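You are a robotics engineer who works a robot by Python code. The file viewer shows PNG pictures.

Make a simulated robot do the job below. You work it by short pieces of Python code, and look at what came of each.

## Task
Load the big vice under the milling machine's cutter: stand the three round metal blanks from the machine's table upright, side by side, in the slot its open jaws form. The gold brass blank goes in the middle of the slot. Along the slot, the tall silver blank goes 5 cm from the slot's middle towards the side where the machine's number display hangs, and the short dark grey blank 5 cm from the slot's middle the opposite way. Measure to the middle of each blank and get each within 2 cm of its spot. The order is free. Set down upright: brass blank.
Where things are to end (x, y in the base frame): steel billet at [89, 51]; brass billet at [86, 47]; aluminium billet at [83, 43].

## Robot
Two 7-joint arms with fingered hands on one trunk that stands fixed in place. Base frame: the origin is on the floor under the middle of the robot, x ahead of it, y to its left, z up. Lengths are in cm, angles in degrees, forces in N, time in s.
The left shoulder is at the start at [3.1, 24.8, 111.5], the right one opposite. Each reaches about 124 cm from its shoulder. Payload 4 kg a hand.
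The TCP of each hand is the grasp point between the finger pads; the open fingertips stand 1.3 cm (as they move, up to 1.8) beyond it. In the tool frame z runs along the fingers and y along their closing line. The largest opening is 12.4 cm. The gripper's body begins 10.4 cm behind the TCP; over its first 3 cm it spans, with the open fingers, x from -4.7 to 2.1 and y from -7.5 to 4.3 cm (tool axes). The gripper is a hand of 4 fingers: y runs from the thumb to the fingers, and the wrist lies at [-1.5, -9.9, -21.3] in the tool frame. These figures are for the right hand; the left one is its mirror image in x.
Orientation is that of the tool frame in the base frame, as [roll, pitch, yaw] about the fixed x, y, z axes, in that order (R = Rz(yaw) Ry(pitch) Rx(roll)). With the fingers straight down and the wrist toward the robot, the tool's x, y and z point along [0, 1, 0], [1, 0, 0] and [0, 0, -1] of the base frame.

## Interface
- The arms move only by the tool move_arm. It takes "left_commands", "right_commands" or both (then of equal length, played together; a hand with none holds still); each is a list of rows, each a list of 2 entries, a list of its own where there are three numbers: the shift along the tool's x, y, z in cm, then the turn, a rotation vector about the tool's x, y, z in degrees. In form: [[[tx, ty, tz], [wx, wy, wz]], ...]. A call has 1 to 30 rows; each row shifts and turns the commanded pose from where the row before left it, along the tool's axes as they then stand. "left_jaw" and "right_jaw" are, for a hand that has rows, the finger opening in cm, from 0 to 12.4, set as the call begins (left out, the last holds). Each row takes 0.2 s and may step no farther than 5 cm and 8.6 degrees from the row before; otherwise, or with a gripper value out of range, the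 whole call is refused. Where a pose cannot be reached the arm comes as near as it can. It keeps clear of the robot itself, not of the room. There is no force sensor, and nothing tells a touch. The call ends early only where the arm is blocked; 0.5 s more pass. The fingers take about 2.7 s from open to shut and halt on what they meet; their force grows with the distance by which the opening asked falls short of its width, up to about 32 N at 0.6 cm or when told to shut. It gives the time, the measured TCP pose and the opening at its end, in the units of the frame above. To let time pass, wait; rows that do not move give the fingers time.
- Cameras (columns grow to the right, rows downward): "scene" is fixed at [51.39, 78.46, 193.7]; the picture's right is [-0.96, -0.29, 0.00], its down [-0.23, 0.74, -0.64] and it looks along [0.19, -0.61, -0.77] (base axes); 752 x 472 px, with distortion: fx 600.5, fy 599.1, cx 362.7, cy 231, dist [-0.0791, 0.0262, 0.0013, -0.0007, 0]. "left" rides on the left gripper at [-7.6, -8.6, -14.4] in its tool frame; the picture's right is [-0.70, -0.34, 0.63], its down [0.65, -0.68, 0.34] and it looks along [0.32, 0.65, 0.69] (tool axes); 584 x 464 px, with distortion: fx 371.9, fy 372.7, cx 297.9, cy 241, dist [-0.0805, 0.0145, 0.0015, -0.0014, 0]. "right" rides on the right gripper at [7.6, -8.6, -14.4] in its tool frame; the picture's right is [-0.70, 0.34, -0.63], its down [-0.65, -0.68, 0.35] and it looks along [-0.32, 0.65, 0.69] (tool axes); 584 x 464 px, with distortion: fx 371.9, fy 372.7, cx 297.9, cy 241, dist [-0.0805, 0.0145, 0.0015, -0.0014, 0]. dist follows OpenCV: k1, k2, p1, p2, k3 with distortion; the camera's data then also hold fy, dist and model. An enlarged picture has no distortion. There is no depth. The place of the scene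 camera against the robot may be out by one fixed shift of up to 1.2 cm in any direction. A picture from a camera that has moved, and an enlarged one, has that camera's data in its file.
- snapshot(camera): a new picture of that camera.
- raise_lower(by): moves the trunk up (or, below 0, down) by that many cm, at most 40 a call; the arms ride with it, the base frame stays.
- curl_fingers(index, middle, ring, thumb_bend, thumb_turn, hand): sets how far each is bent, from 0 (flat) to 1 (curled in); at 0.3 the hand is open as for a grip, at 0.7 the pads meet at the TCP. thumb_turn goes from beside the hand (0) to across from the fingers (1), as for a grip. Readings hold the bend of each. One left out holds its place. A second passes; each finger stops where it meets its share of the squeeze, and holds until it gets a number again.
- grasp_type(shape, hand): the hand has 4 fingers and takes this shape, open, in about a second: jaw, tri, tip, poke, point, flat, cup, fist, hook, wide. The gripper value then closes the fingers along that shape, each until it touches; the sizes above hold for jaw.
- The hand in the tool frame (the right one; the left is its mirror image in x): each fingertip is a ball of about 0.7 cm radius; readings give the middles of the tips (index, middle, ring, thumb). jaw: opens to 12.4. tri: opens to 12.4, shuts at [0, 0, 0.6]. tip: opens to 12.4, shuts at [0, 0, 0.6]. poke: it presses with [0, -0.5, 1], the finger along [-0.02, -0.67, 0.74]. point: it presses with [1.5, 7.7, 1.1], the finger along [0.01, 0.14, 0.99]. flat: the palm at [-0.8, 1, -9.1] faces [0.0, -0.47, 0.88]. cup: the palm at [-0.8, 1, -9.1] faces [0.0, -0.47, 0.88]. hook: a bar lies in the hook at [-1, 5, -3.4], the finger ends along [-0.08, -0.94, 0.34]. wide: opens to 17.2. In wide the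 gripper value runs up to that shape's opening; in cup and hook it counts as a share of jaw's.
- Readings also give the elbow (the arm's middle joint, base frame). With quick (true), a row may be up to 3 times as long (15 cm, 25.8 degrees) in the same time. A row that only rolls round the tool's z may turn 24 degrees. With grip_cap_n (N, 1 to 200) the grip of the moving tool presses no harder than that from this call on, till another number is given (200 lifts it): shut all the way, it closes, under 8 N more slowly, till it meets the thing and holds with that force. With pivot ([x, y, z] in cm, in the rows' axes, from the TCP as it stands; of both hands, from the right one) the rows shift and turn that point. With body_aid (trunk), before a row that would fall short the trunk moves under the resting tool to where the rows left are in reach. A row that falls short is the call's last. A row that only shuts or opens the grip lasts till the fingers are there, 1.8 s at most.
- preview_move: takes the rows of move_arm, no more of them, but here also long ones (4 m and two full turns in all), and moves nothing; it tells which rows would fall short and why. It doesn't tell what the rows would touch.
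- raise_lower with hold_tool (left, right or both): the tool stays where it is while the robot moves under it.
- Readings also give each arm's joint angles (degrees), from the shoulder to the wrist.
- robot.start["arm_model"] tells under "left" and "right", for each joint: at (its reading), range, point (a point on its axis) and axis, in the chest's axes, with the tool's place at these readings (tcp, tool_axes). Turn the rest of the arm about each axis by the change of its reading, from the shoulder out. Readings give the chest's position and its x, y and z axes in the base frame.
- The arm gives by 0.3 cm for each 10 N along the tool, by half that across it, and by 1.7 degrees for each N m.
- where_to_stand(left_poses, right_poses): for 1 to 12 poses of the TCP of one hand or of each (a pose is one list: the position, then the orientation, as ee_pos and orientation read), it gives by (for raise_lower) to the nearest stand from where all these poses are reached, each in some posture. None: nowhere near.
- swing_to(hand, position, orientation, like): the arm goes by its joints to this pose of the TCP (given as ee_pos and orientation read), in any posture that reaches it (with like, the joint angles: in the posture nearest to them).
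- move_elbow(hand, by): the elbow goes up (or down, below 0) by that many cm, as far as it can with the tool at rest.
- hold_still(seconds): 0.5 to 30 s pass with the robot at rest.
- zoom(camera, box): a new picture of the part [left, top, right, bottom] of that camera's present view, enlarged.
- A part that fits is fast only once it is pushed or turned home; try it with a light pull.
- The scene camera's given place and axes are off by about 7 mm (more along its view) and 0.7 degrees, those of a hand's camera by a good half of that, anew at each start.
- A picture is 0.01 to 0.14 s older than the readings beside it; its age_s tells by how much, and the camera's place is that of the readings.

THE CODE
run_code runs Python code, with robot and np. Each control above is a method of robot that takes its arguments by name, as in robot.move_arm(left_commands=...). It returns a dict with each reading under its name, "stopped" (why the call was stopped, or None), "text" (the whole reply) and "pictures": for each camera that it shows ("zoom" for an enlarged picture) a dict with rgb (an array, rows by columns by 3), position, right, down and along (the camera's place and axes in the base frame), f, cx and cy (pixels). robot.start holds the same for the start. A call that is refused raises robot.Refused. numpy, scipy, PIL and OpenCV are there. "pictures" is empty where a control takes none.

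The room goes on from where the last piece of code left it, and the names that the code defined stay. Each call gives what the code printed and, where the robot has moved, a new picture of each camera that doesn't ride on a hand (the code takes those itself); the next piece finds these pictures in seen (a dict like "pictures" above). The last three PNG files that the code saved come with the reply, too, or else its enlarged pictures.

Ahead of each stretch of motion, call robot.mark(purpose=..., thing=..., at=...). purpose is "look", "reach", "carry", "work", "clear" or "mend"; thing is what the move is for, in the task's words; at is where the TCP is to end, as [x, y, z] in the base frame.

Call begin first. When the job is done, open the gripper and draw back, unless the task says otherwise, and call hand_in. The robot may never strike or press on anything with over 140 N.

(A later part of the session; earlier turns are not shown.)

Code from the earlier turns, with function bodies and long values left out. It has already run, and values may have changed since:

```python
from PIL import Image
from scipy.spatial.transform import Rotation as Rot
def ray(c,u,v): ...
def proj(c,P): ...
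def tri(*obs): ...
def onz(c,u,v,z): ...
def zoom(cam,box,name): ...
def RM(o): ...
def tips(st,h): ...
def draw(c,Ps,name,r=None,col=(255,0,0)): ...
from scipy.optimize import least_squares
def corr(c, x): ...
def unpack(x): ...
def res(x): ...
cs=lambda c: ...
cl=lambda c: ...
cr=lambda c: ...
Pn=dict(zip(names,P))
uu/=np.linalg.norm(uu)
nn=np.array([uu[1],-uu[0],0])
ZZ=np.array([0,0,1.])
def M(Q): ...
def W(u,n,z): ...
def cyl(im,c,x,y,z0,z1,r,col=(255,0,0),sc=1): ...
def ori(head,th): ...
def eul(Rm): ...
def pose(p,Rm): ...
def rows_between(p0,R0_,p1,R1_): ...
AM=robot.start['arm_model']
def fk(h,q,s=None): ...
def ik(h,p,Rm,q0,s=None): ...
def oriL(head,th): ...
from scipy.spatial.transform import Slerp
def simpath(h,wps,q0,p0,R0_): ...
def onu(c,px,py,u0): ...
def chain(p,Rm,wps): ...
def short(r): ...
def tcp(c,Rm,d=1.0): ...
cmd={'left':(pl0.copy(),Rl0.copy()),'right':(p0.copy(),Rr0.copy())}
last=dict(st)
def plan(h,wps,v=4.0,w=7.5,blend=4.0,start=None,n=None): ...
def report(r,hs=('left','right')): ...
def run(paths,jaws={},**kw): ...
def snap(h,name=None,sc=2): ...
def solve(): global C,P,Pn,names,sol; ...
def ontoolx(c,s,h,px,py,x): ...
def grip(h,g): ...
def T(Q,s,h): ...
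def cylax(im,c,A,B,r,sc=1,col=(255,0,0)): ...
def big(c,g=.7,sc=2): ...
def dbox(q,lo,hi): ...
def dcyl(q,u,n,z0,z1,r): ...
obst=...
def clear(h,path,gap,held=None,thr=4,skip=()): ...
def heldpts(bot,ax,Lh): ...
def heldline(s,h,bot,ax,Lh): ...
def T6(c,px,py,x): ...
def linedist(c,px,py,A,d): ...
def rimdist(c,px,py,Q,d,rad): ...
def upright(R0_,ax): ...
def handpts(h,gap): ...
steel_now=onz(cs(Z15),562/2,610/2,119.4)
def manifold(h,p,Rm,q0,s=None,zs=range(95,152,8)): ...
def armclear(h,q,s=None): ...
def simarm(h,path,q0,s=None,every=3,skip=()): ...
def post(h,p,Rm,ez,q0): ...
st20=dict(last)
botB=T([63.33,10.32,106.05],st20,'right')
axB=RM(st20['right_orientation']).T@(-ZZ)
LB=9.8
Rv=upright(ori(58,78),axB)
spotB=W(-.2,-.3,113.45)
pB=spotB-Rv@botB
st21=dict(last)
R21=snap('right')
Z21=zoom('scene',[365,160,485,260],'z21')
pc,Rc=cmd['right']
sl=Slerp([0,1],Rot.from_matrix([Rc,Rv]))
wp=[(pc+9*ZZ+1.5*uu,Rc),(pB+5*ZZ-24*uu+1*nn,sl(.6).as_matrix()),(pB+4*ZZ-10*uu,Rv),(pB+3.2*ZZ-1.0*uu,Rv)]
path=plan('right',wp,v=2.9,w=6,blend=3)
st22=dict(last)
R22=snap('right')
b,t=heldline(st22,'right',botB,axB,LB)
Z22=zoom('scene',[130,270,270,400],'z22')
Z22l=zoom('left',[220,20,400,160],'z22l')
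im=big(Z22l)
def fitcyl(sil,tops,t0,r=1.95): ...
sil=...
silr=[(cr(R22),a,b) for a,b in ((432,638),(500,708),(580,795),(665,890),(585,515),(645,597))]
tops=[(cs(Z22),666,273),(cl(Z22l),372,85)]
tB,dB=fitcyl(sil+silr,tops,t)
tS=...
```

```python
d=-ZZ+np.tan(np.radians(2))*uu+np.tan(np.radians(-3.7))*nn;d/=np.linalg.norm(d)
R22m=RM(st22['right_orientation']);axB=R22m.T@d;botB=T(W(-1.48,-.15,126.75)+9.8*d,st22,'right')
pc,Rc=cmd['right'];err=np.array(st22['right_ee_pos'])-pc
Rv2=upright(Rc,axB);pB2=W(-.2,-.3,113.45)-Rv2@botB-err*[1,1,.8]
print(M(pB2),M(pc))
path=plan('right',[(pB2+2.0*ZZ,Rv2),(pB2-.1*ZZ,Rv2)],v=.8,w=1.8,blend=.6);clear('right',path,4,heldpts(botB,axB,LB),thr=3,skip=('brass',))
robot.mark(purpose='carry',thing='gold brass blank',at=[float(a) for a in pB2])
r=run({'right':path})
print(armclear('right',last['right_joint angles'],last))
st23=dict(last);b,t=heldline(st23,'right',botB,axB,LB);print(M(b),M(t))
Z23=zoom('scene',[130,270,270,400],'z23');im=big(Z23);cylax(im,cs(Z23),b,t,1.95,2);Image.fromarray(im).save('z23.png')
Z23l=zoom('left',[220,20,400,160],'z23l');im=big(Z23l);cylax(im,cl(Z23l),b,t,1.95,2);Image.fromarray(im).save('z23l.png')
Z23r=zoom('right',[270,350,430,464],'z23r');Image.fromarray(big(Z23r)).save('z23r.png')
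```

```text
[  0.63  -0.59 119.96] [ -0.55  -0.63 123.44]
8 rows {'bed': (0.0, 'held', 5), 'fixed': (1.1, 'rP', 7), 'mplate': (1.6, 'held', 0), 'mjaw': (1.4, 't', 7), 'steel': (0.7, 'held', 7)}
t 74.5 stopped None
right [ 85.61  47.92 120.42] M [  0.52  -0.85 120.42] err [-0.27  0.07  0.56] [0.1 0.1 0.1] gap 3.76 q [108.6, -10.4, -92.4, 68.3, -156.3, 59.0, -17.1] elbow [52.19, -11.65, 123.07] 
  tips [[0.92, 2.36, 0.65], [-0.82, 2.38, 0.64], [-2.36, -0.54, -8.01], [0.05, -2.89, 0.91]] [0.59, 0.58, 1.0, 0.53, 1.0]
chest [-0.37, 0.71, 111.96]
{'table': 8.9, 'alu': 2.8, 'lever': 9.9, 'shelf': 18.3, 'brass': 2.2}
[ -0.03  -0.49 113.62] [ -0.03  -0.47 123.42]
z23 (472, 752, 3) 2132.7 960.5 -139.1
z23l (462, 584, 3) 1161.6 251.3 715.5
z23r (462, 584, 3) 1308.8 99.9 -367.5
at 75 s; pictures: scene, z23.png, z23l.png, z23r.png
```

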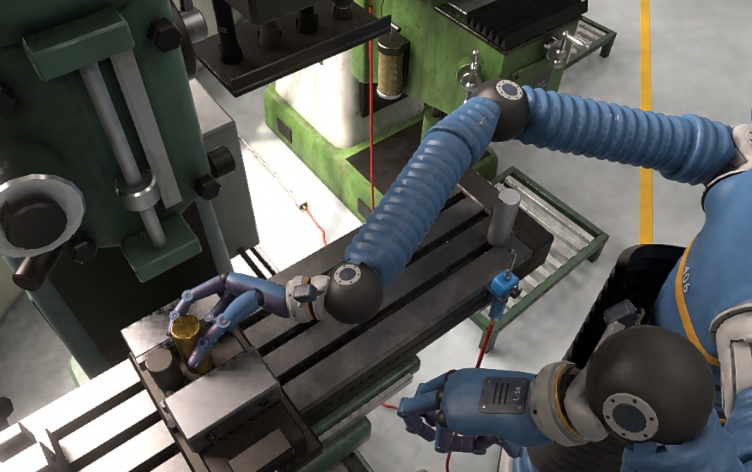

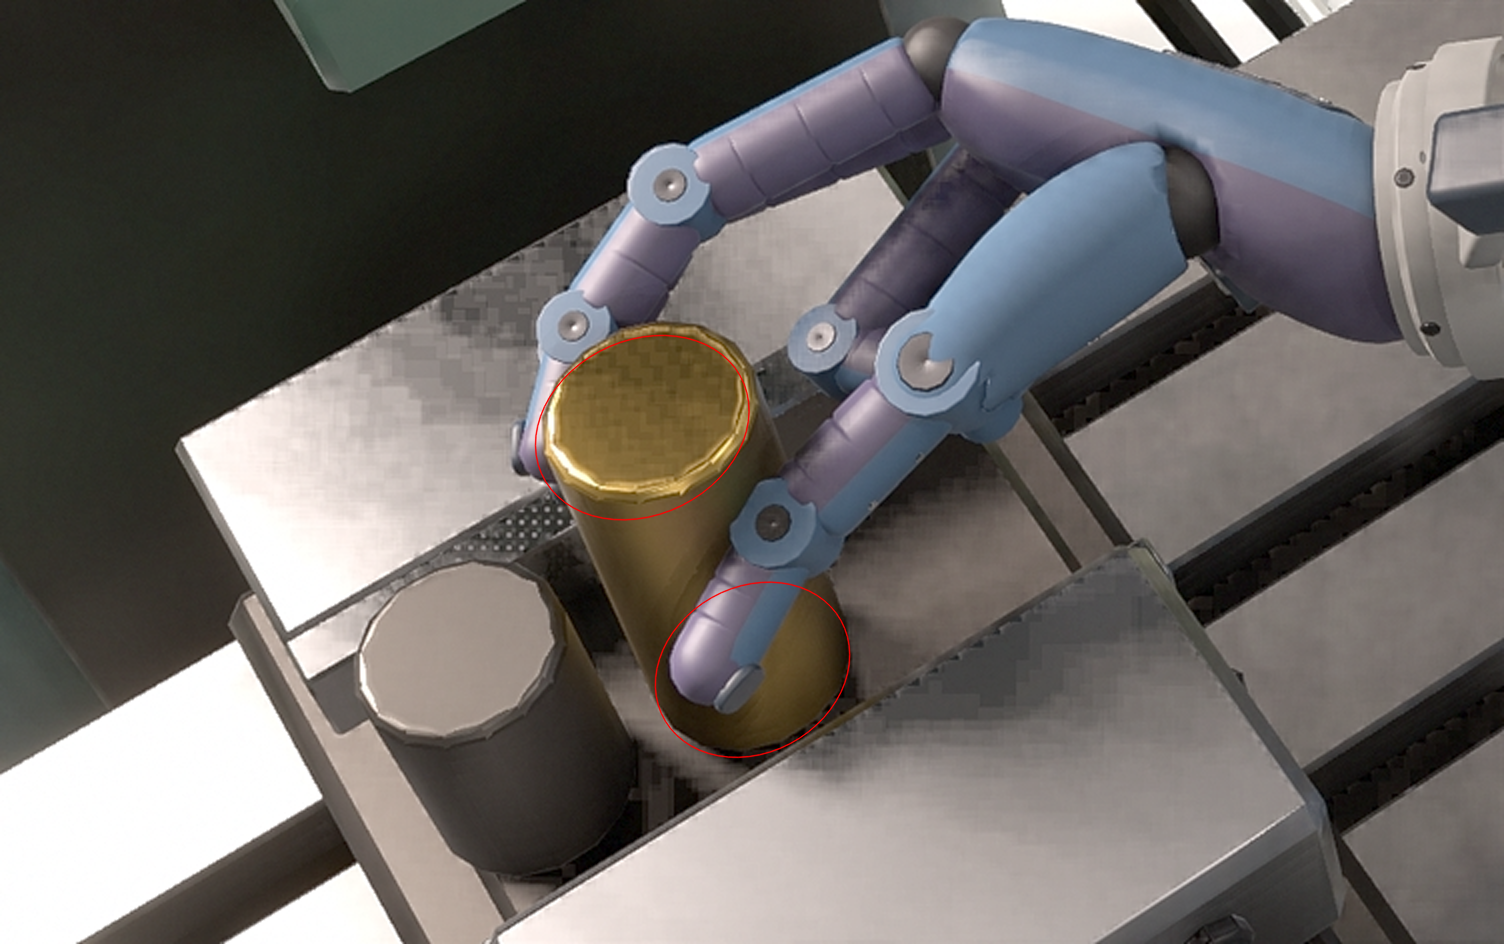

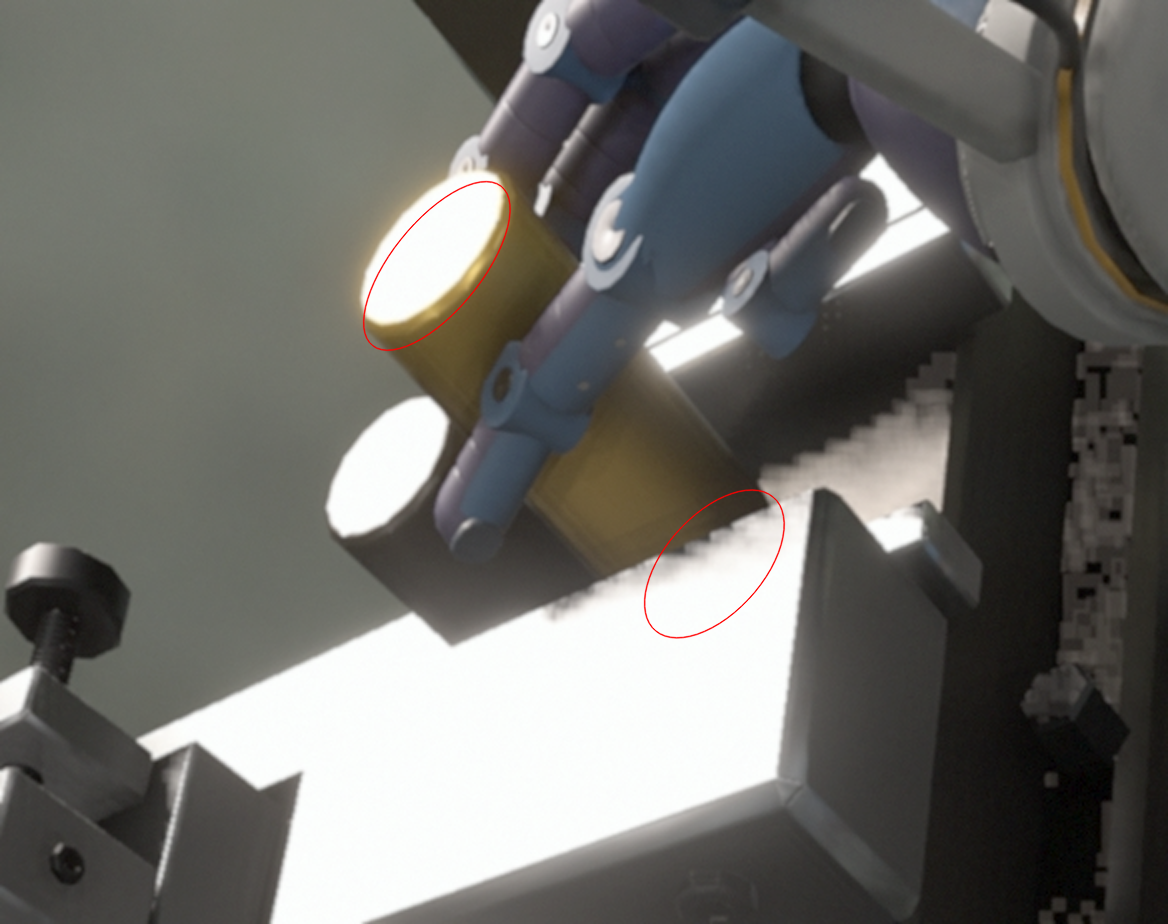

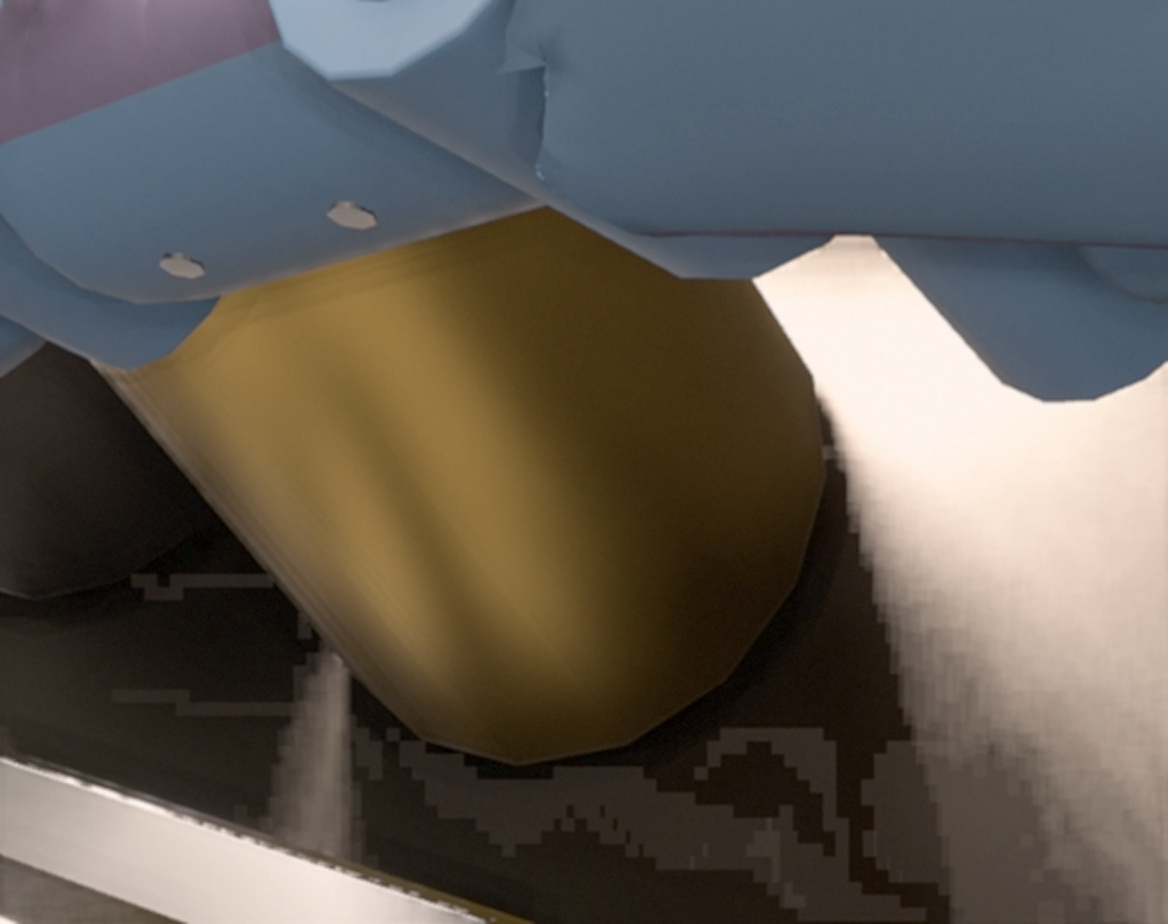

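```python
tB,dB=fitcyl([(cs(Z23),a,b) for a,b in ((560,490),(650,695),(765,400),(845,632))]+[(cl(Z23l),a,b) for a,b in ((380,348),(445,410),(590,570),(520,200),(578,262),(700,408))],[(cs(Z23),650,410),(cl(Z23l),433,250)],t)
print('height over steel top',tB[2]-tS[2],'expected',Pn['brass'][2]-Pn['steel'][2],'kinematic rise',st23['right_ee_pos'][2]-st20['right_ee_pos'][2])
```

```text
top [ 85.41  47.09 123.78] [ -0.27  -0.53 123.78] lean u,n deg [ 1.52 -0.11] [ 0.04  0.02  0.04  0.01  0.06 -0.03  0.06 -0.05  0.04  0.06 -0.03 -0.02 -0.   -0.01  0.02 -0.02]
height over steel top 3.971521718709866 expected 3.9432885938636133 kinematic rise 7.579999999999998
at 75 s; pictures: none, as the robot has not moved
```

```python
pc,Rc=cmd['right']
robot.mark(purpose='clear',thing='gold brass blank',at=[float(a) for a in pc-7*Rc[:,2]+3*ZZ])
q1=pc-.2*Rc[:,1]+.05*ZZ;q2=pc-.45*Rc[:,1]+.15*ZZ
r=run({'right':[(pc,Rc),(q1,Rc),(q2,Rc),(q2,Rc),(q2,Rc),(q2,Rc)]},{'right':10.0})
st24=dict(last)
Z24=zoom('scene',[130,270,270,400],'z24');im=big(Z24);cylax(im,cs(Z24),tB+9.8*dB,tB,1.95,2);Image.fromarray(im).save('z24.png')
obst['brass']=lambda q:dcyl(q,-.2,-.5,113,123.5,1.95)
Ra=ori(115,78);cA=np.array([47.43,5.12,114.9]);gA=tcp(cA,Ra,-.8);preA=gA-8*Ra[:,2]+3*ZZ
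pc,Rc=cmd['right'];sl=Slerp([0,1],Rot.from_matrix([Rc,Ra]))
wp=[(pc-6*Rc[:,2]+1*ZZ,Rc),(np.array([69,24,125]),sl(.3).as_matrix()),(np.array([59,4,124.5]),sl(.8).as_matrix()),(preA+np.array([1.5,-1,2]),Ra),(preA,Ra)]
path=plan('right',wp,v=3.6,w=7,blend=3);clear('right',path,10,thr=8)
q=simarm('right',path+[(gA,Ra)],last['right_joint angles'],last,skip=('brass',))
print(short(robot.preview_move(right_commands=chain(pc,Rc,path+[(gA,Ra)]))))
```

```text
t 77.9 stopped None
right [ 85.3   47.97 120.25] M [  0.38  -1.13 120.25] err [-0.2  -0.12  0.27] [-0.1  0.1  0.1] gap 10.05 q [108.6, -10.6, -92.4, 68.4, -156.1, 59.4, -17.1] elbow [52.06, -11.76, 123.04] 
  tips [[0.89, 5.71, 0.51], [-0.87, 5.73, 0.48], [-2.39, -0.99, -6.74], [-0.03, -5.84, 0.41]] [0.38, 0.38, 0.95, 0.38, 0.99]
chest [-0.47, 0.54, 112.03]
z24 (472, 752, 3) 2132.7 960.5 -139.1
22 rows {'bed': (3.9, 'rP', 0), 'fixed': (1.8, 'rP', 0), 'mplate': (3.1, 'rD', 0), 'mjaw': (0.4, 't', 0), 'brass': (2.4, 'i', 0), 'alu': (5.5, 't', 17), 'steel': (4.2, 'm', 0)}
  end q [ 118.   53. -106.  135. -143.    3.  -33.] err 0.0 elbow [ 35. -64. 124.] {'table': 10.0, 'alu': 3.1, 'lever': 10.1, 'shelf': 16.1}
ok
at 78 s; pictures: scene, z24.png
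```

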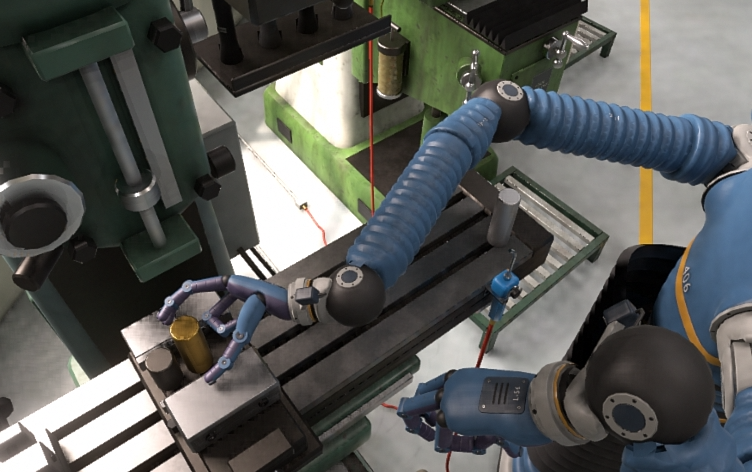

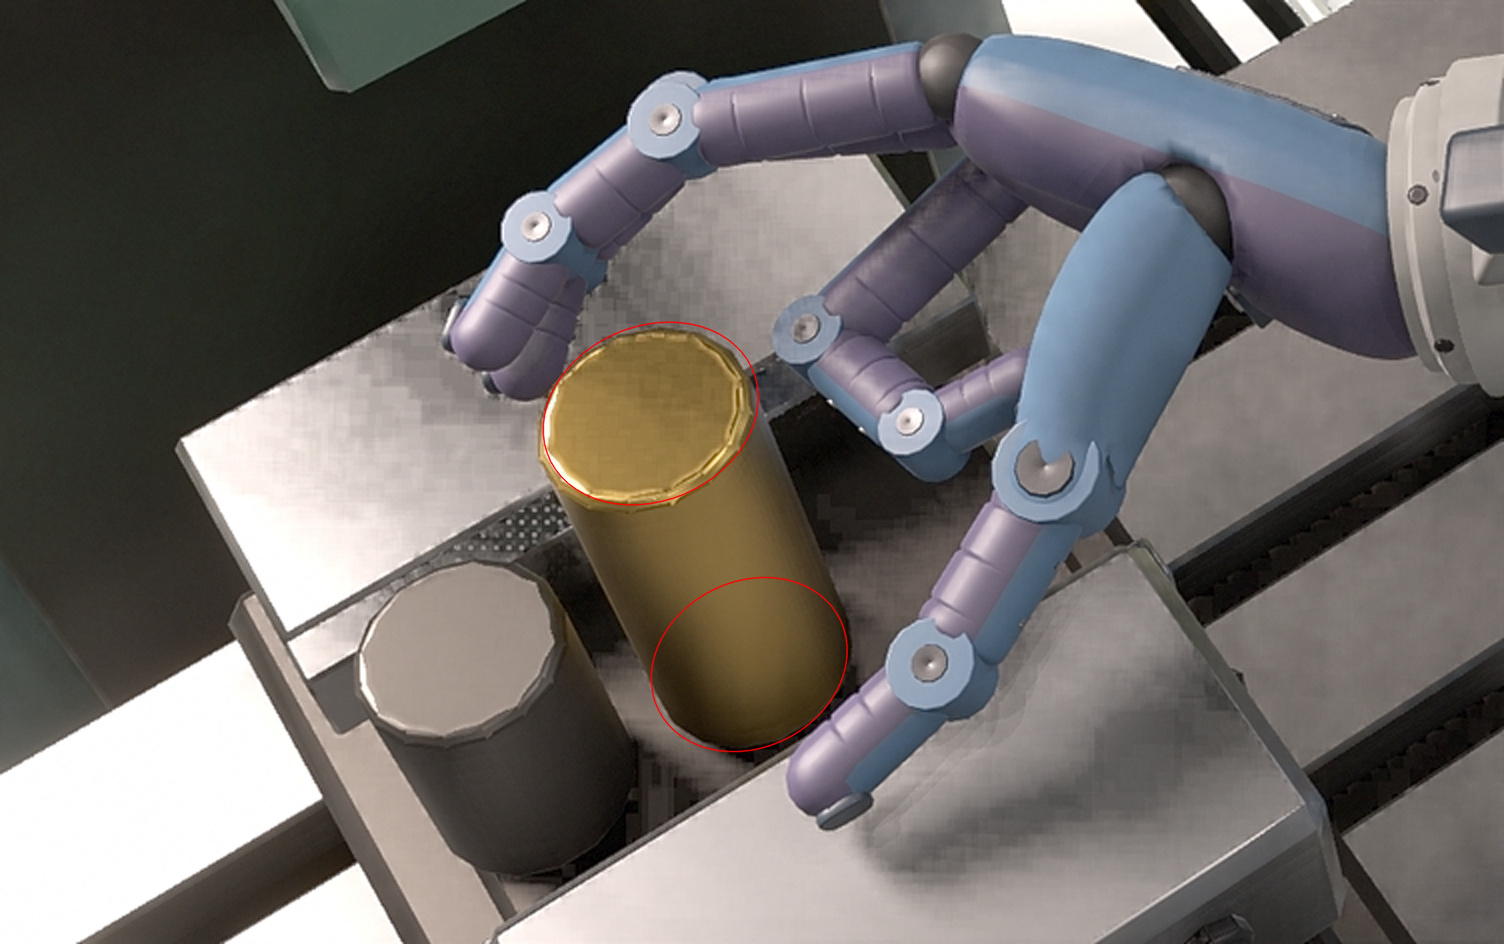

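```python
Ra=ori(107,78);gA=tcp(cA,Ra,-.8);preA=gA-8*Ra[:,2]+3*ZZ
sl=Slerp([0,1],Rot.from_matrix([Rc,Ra]))
hb=Rc[:,2]*[1,1,0]
wp=[(pc-6*hb+3*ZZ,Rc),(np.array([69,24,126]),sl(.3).as_matrix()),(np.array([59,4,125.5]),sl(.8).as_matrix()),(preA+np.array([1.5,-1,2.5]),Ra),(preA,Ra)]
path=plan('right',wp,v=3.4,w=7,blend=3);clear('right',path,10,thr=8)
q=simarm('right',path+[(gA,Ra)],last['right_joint angles'],last,skip=('brass',))
pv=short(robot.preview_move(right_commands=chain(pc,Rc,path+[(gA,Ra)])));print(pv)
if pv=='ok':
    robot.mark(purpose='reach',thing='tall silver blank',at=[float(a) for a in gA])
    r=run({'right':path})
    st25=dict(last);R25=snap('right');im=big(R25);cyl(im,cr(R25),*Pn['alu'][:2],106.1,Pn['alu'][2],1.95,sc=2);Image.fromarray(im).save('r25.png')
    Z25=zoom('scene',[440,150,570,270],'z25');im=big(Z25);cyl(im,cs(Z25),*Pn['alu'][:2],106.1,Pn['alu'][2],1.95,sc=2);Image.fromarray(im).save('z25.png')
```

```text
23 rows {'bed': (4.0, 'rP', 0), 'fixed': (1.9, 'rP', 0), 'mplate': (3.2, 'rD', 0), 'mjaw': (0.5, 't', 0), 'brass': (2.4, 'i', 0), 'alu': (5.6, 't', 18), 'steel': (4.2, 'm', 0)}
  end q [ 109.   54.  -96.  139. -146.   16.  -30.] err 0.0 elbow [ 36. -65. 120.] {'table': 10.3, 'alu': 3.1, 'lever': 10.1, 'shelf': 15.7}
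ok
t 83.9 stopped None
right [ 49.37  -1.75 119.52] M [-60.96  -1.48 119.52] err [-0.12 -0.14  0.12] [ 0.2 -0.   0.1] gap 10.06 q [131.8, 61.4, -114.6, 136.3, -88.0, 3.1, -82.1] elbow [26.12, -68.96, 127.18] 
  tips [[0.89, 5.71, 0.51], [-0.87, 5.73, 0.48], [-2.39, -0.99, -6.74], [-0.03, -5.84, 0.41]] [0.38, 0.38, 0.95, 0.38, 0.99]
chest [-0.61, 0.06, 112.04]
z25 (472, 752, 3) 2328.1 -180.8 318.8
at 84 s; pictures: scene, r25.png, z25.png
```

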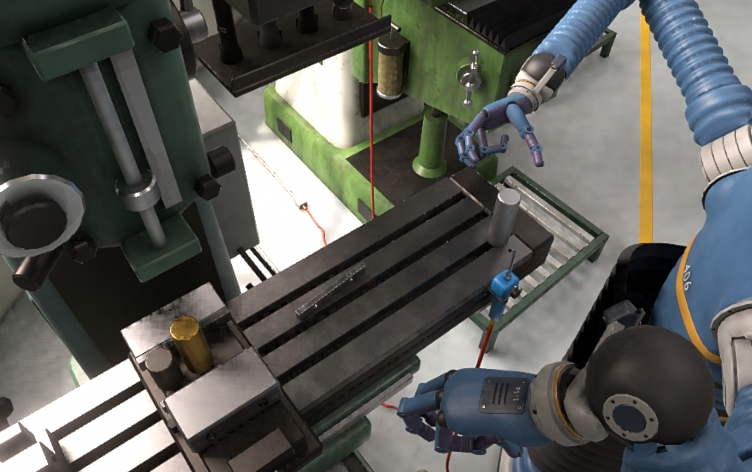

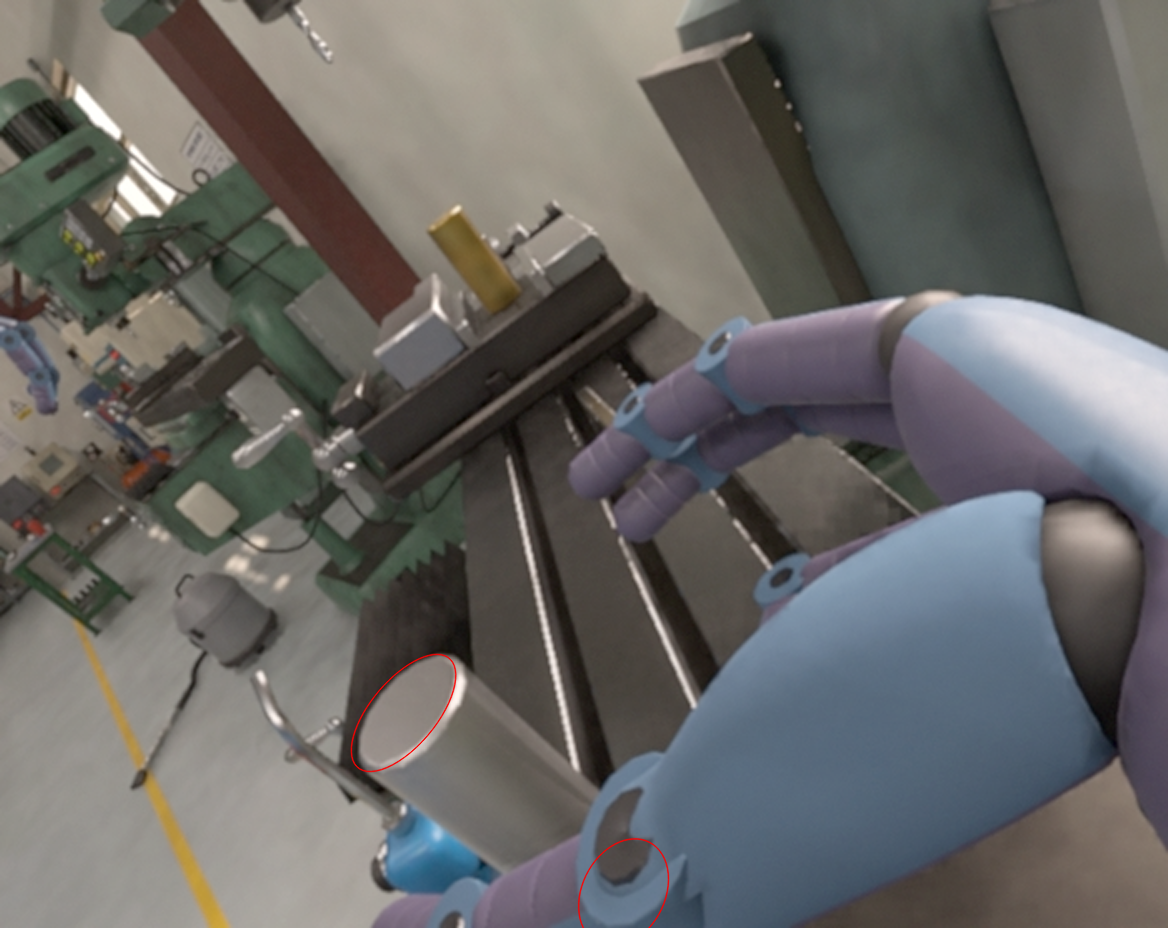

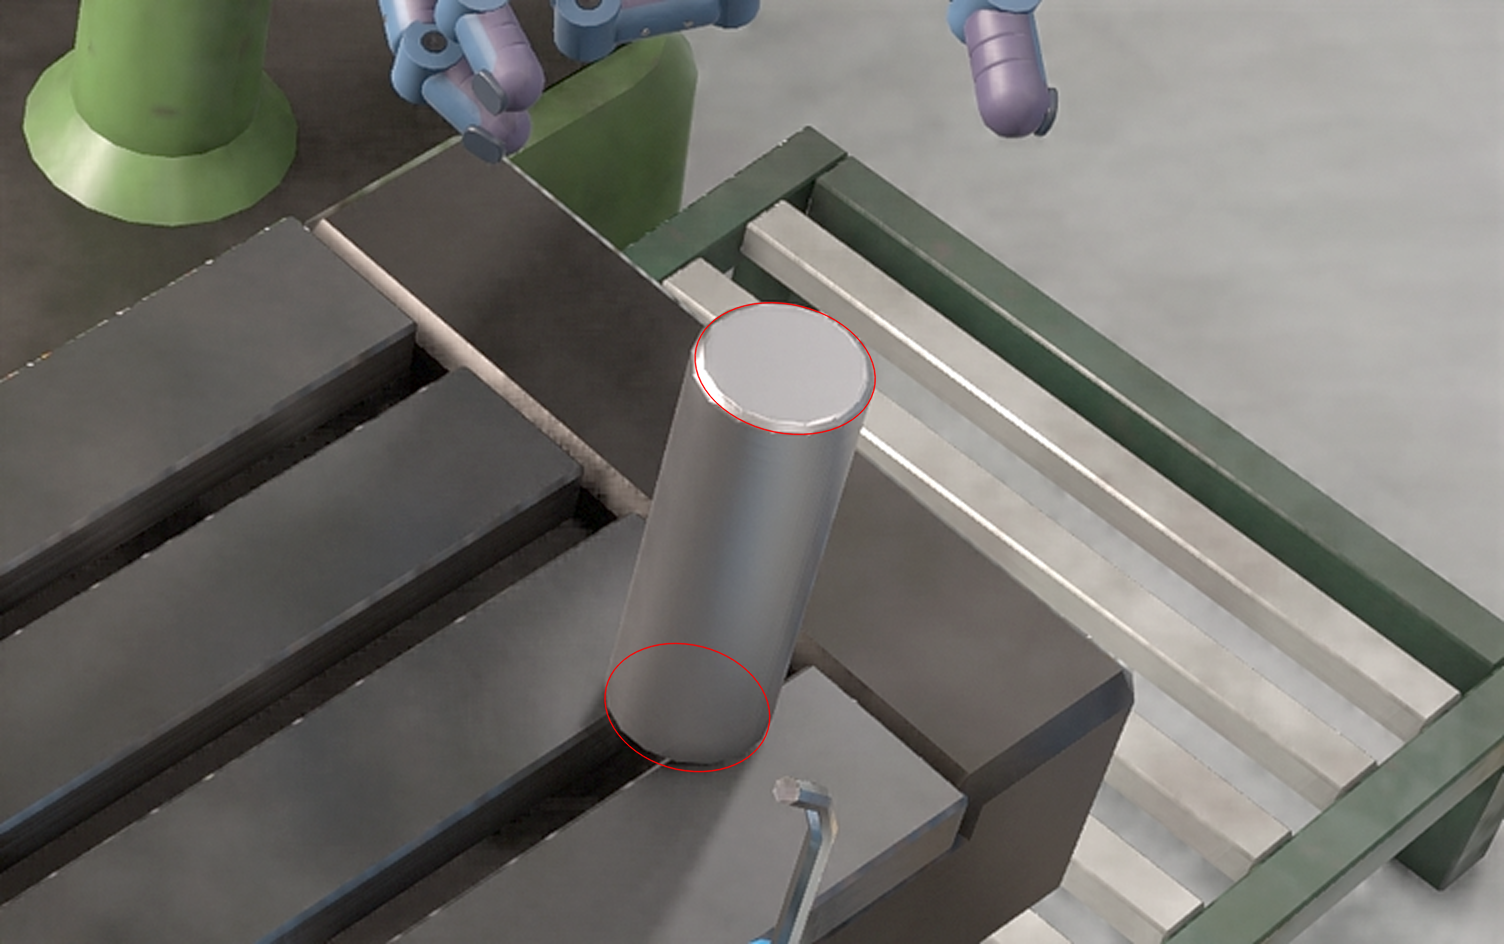

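```python
gAc=gA+np.array([.08,.15,-.15])-.12*Ra[:,1]
robot.mark(purpose='reach',thing='tall silver blank',at=[float(a) for a in gAc])
path=plan('right',[(gAc-3.5*Ra[:,2]+.3*ZZ,Ra),(gAc,Ra)],v=1.4,w=5,blend=1.5)
r=run({'right':path})
st26=dict(last);print(T([*Pn['alu'][:2],114.9],st26,'right'))
R26=snap('right');im=big(R26);cyl(im,cr(R26),*Pn['alu'][:2],106.1,Pn['alu'][2],1.95,sc=2);Image.fromarray(im).save('r26.png')
Z26=zoom('scene',[440,150,570,270],'z26');im=big(Z26);cyl(im,cs(Z26),*Pn['alu'][:2],106.1,Pn['alu'][2],1.95,sc=2);Image.fromarray(im).save('z26.png')
```

```text
t 86.2 stopped None
right [ 47.1    5.82 114.74] M [-56.12  -7.73 114.74] err [-0.07 -0.16  0.16] [-0.   0.1  0.2] gap 10.06 q [99.0, 54.4, -84.7, 139.5, -132.2, 20.5, -46.7] elbow [35.99, -64.99, 114.52] 
  tips [[0.89, 5.71, 0.51], [-0.87, 5.73, 0.48], [-2.39, -0.99, -6.74], [-0.03, -5.84, 0.41]] [0.38, 0.38, 0.95, 0.38, 0.99]
chest [-0.58, 0.23, 112.25]
[-0.    0.1  -0.79]
z26 (472, 752, 3) 2328.1 -180.8 318.8
at 86 s; pictures: scene, r26.png, z26.png
```

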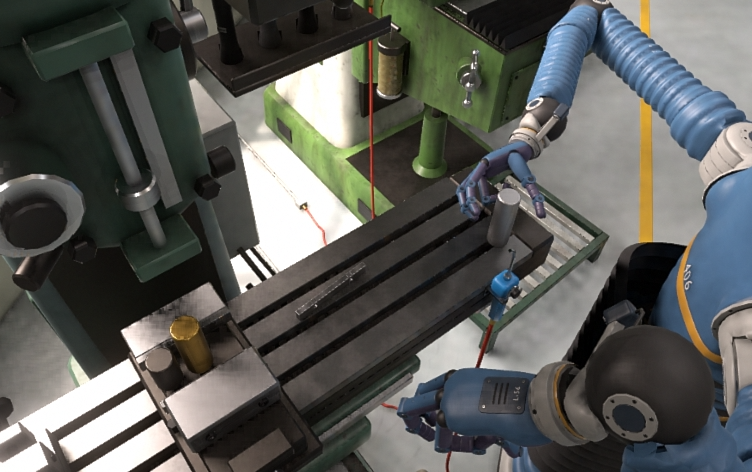

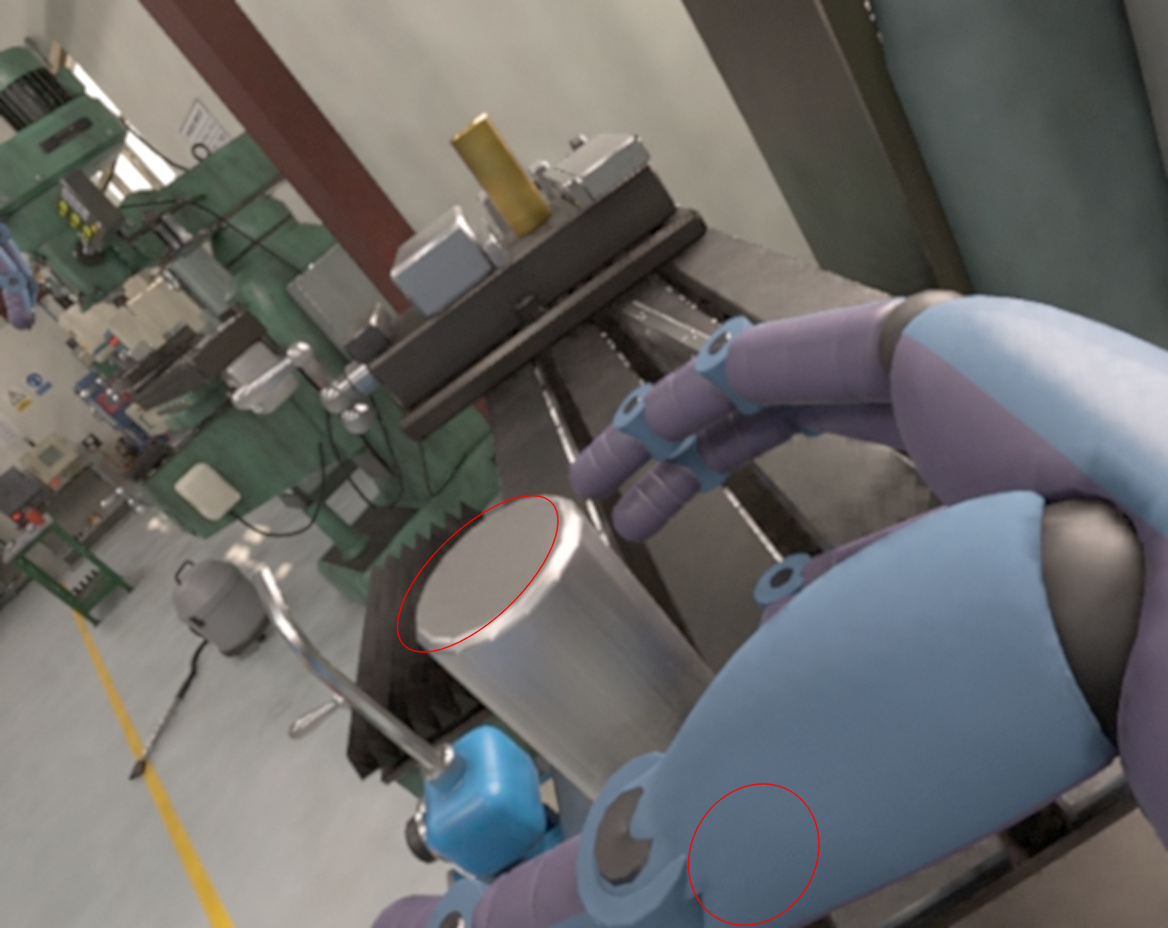

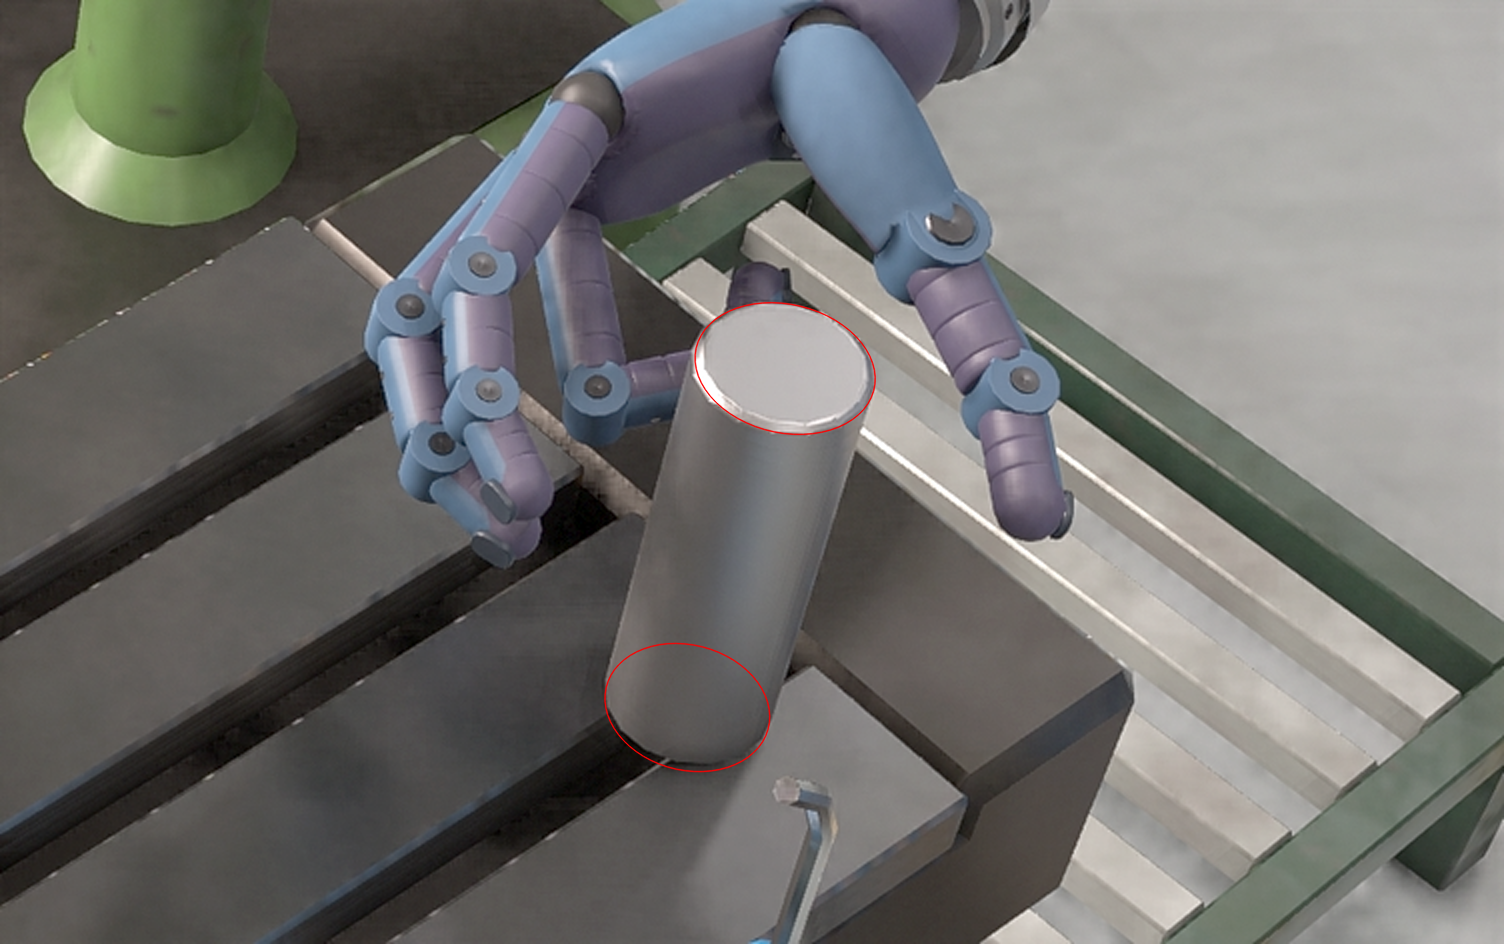

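```python
r=grip('right',0.0)
r=robot.hold_still(seconds=1.5);report(r,('right',))
st27=dict(last)
R27=snap('right');im=big(R27);cyl(im,cr(R27),*Pn['alu'][:2],106.1,Pn['alu'][2],1.95,sc=2);Image.fromarray(im).save('r27.png')
Z27=zoom('scene',[440,150,570,270],'z27');im=big(Z27);cyl(im,cs(Z27),*Pn['alu'][:2],106.1,Pn['alu'][2],1.95,sc=2);Image.fromarray(im).save('z27.png')
botA=T([47.5,5.1,106.05],st27,'right');axA=RM(st27['right_orientation']).T@(-ZZ);LA=12.03
Rv=upright(ori(56,78),axA);pA=W(-5.05,-.4,113.45)-Rv@botA
pc,Rc=cmd['right'];sl=Slerp([0,1],Rot.from_matrix([Rc,Rv]))
wp=[(pc+6*ZZ+.8*uu+.8*nn,Rc),(pA+4*ZZ-30*uu-1*nn,sl(.5).as_matrix()),(pA+3.8*ZZ-10*uu,Rv),(pA+3.0*ZZ-1.3*uu,Rv)]
path=plan('right',wp,v=3.2,w=6,blend=3);clear('right',path,4,heldpts(botA,axA,LA),thr=7,skip=('alu',))
q=simarm('right',path+[(pA,Rv)],last['right_joint angles'],last,skip=('brass','alu'))
print(short(robot.preview_move(right_commands=chain(pc,Rc,path+[(pA,Rv)]))))
```

```text
t 89.3 stopped None
right [ 47.06   5.8  114.78] M [-56.16  -7.75 114.78] err [-0.11 -0.18  0.2 ] [0.  0.  0.3] gap 5.77 q [99.0, 54.4, -84.6, 139.5, -132.2, 20.5, -46.8] elbow [35.99, -64.99, 114.52] 
  tips [[0.88, 2.02, 0.5], [-0.86, 2.26, 0.57], [-2.48, -0.97, -7.09], [0.05, -3.08, 0.97]] [0.61, 0.6, 0.97, 0.51, 1.0]
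chest [-0.6, 0.22, 112.25]
t 90.8 stopped None
right [ 47.01   5.88 114.94] M [-56.12  -7.84 114.94] err [-0.16 -0.1   0.36] [-0.2 -0.2  0.3] gap 5.77 q [99.1, 54.4, -84.7, 139.4, -132.1, 20.5, -46.9] elbow [35.99, -64.99, 114.52] 
  tips [[0.88, 2.02, 0.5], [-0.86, 2.26, 0.57], [-2.47, -0.62, -7.94], [0.02, -3.01, 0.89]] [0.61, 0.59, 1.0, 0.51, 1.0]
chest [-0.62, 0.21, 112.25]
z27 (472, 752, 3) 2328.1 -180.8 318.8
21 rows {'table': (0.8, 'held', 0), 'bed': (2.6, 'held', 20), 'fixed': (1.4, 'held', 20), 'mplate': (1.8, 'held', 20), 'mjaw': (2.9, 'held', 19), 'lever': (5.0, 'held', 0), 'brass': (2.2, 'held', 20)}
  end q [ 110.   -7.  -92.   75. -154.   64.  -12.] err 0.0 elbow [ 53. -15. 125.] {'table': 11.1, 'lever': 10.8, 'shelf': 16.1}
ok
at 91 s; pictures: scene, r27.png, z27.png
```

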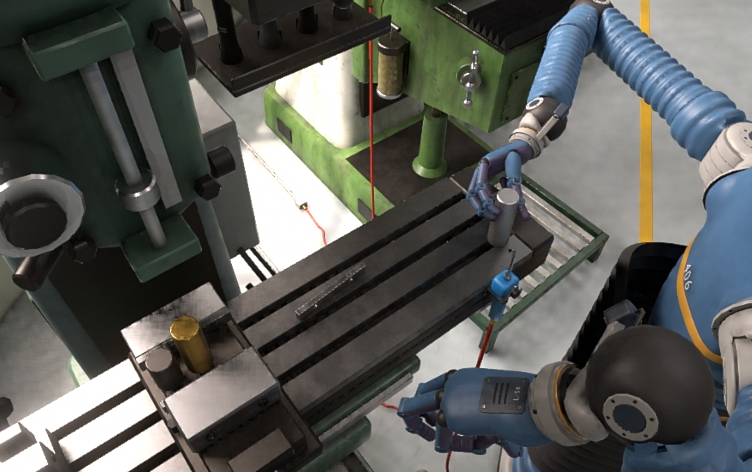

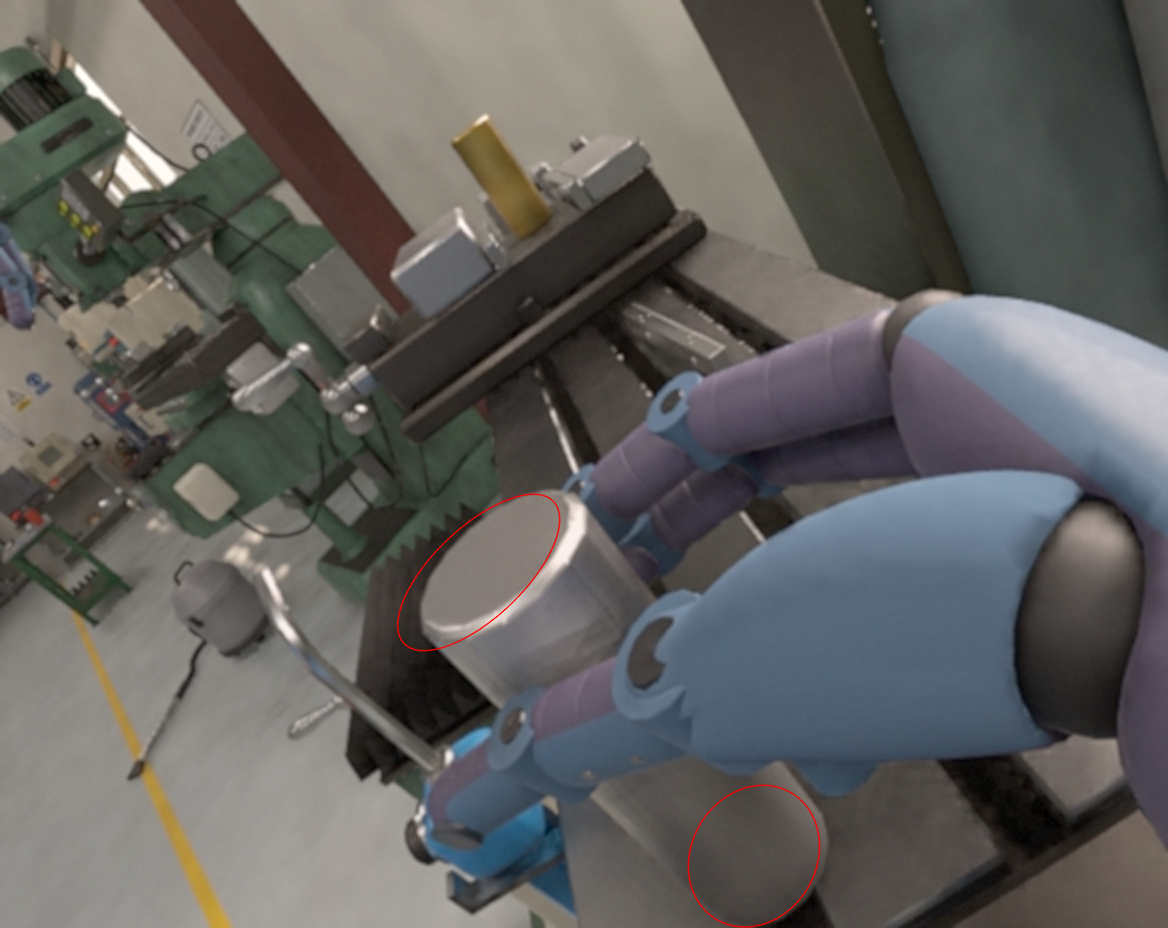

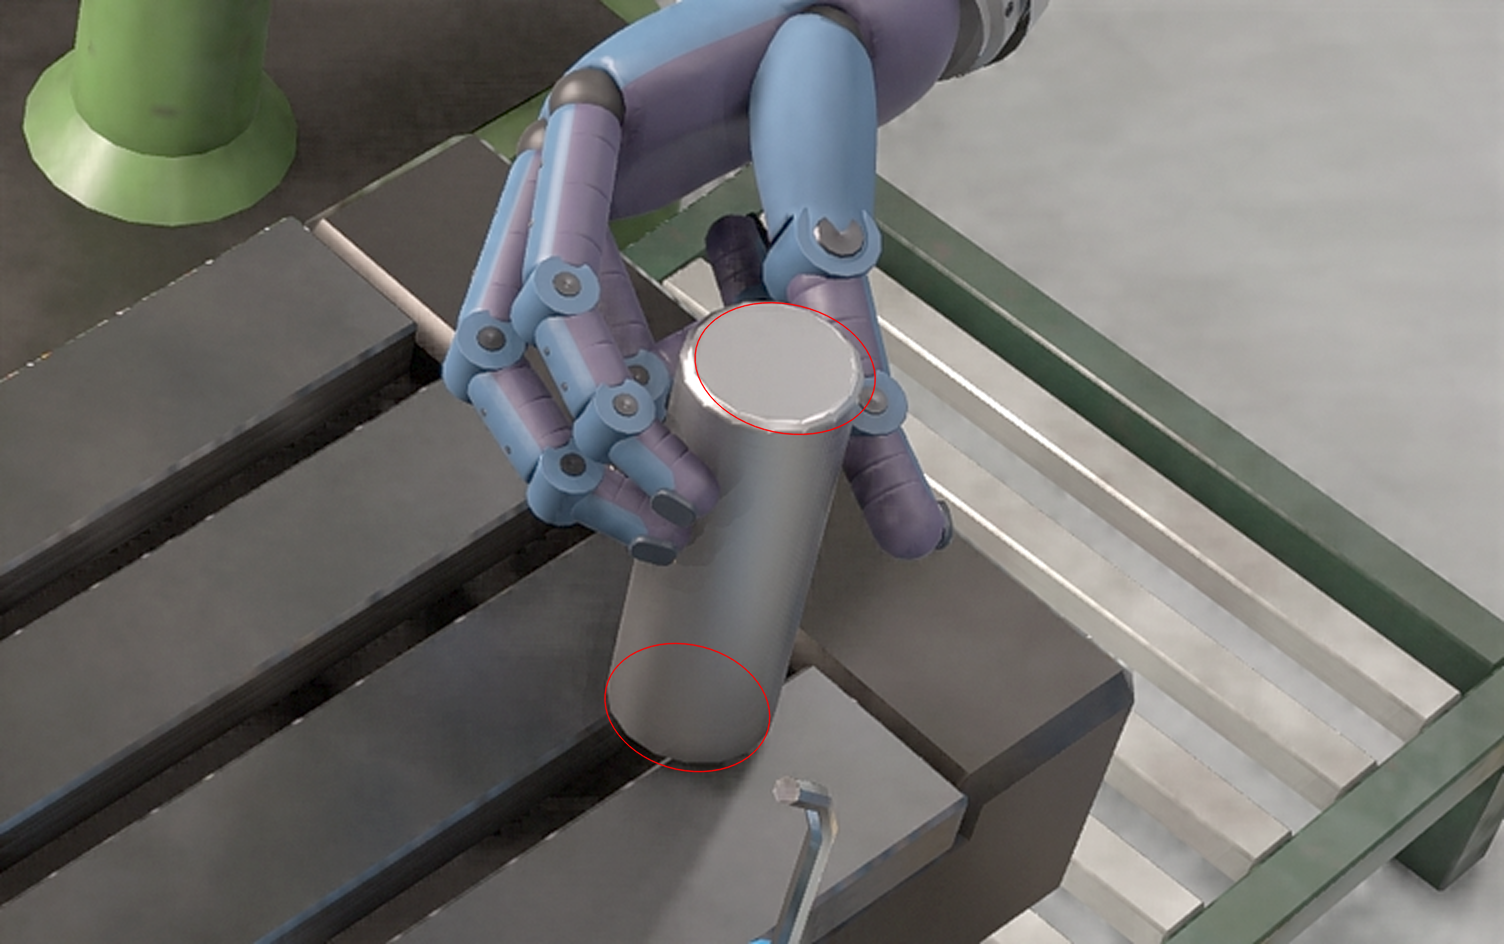

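```python
robot.mark(purpose='carry',thing='tall silver blank',at=[float(a) for a in pA])
r=run({'right':path})
st28=dict(last);R28=snap('right');b,t=heldline(st28,'right',botA,axA,LA);print(M(b),M(t))
im=big(R28);cylax(im,cr(R28),b,t,1.95,2);Image.fromarray(im).save('r28.png')
Z28=zoom('scene',[135,250,295,395],'z28');im=big(Z28);cylax(im,cs(Z28),b,t,1.95,2);Image.fromarray(im).save('z28.png')
Z28l=zoom('left',[230,0,420,150],'z28l');im=big(Z28l);cylax(im,cl(Z28l),b,t,1.95,2);Image.fromarray(im).save('z28l.png')
```

```text
t 95.9 stopped None
right [ 82.05  42.8  125.69] M [ -5.71  -0.77 125.69] err [-0.23 -0.14  0.35] [-0.   0.1  0.4] gap 3.89 q [112.5, -4.3, -89.6, 78.5, -152.0, 65.3, -14.5] elbow [52.81, -17.3, 126.26] 
  tips [[0.68, 2.14, 0.58], [-0.86, 2.48, 0.66], [-2.47, -0.62, -7.94], [-0.2, -3.05, 0.73]] [0.6, 0.59, 1.0, 0.53, 1.0]
chest [-0.34, 0.58, 111.63]
[ -6.61  -0.51 116.8 ] [ -6.59  -0.5  128.83]
z28 (472, 752, 3) 1918.1 853.1 -61.1
z28l (462, 584, 3) 1069.7 208.6 724.9
at 96 s; pictures: scene, r28.png, z28.png, z28l.png
```

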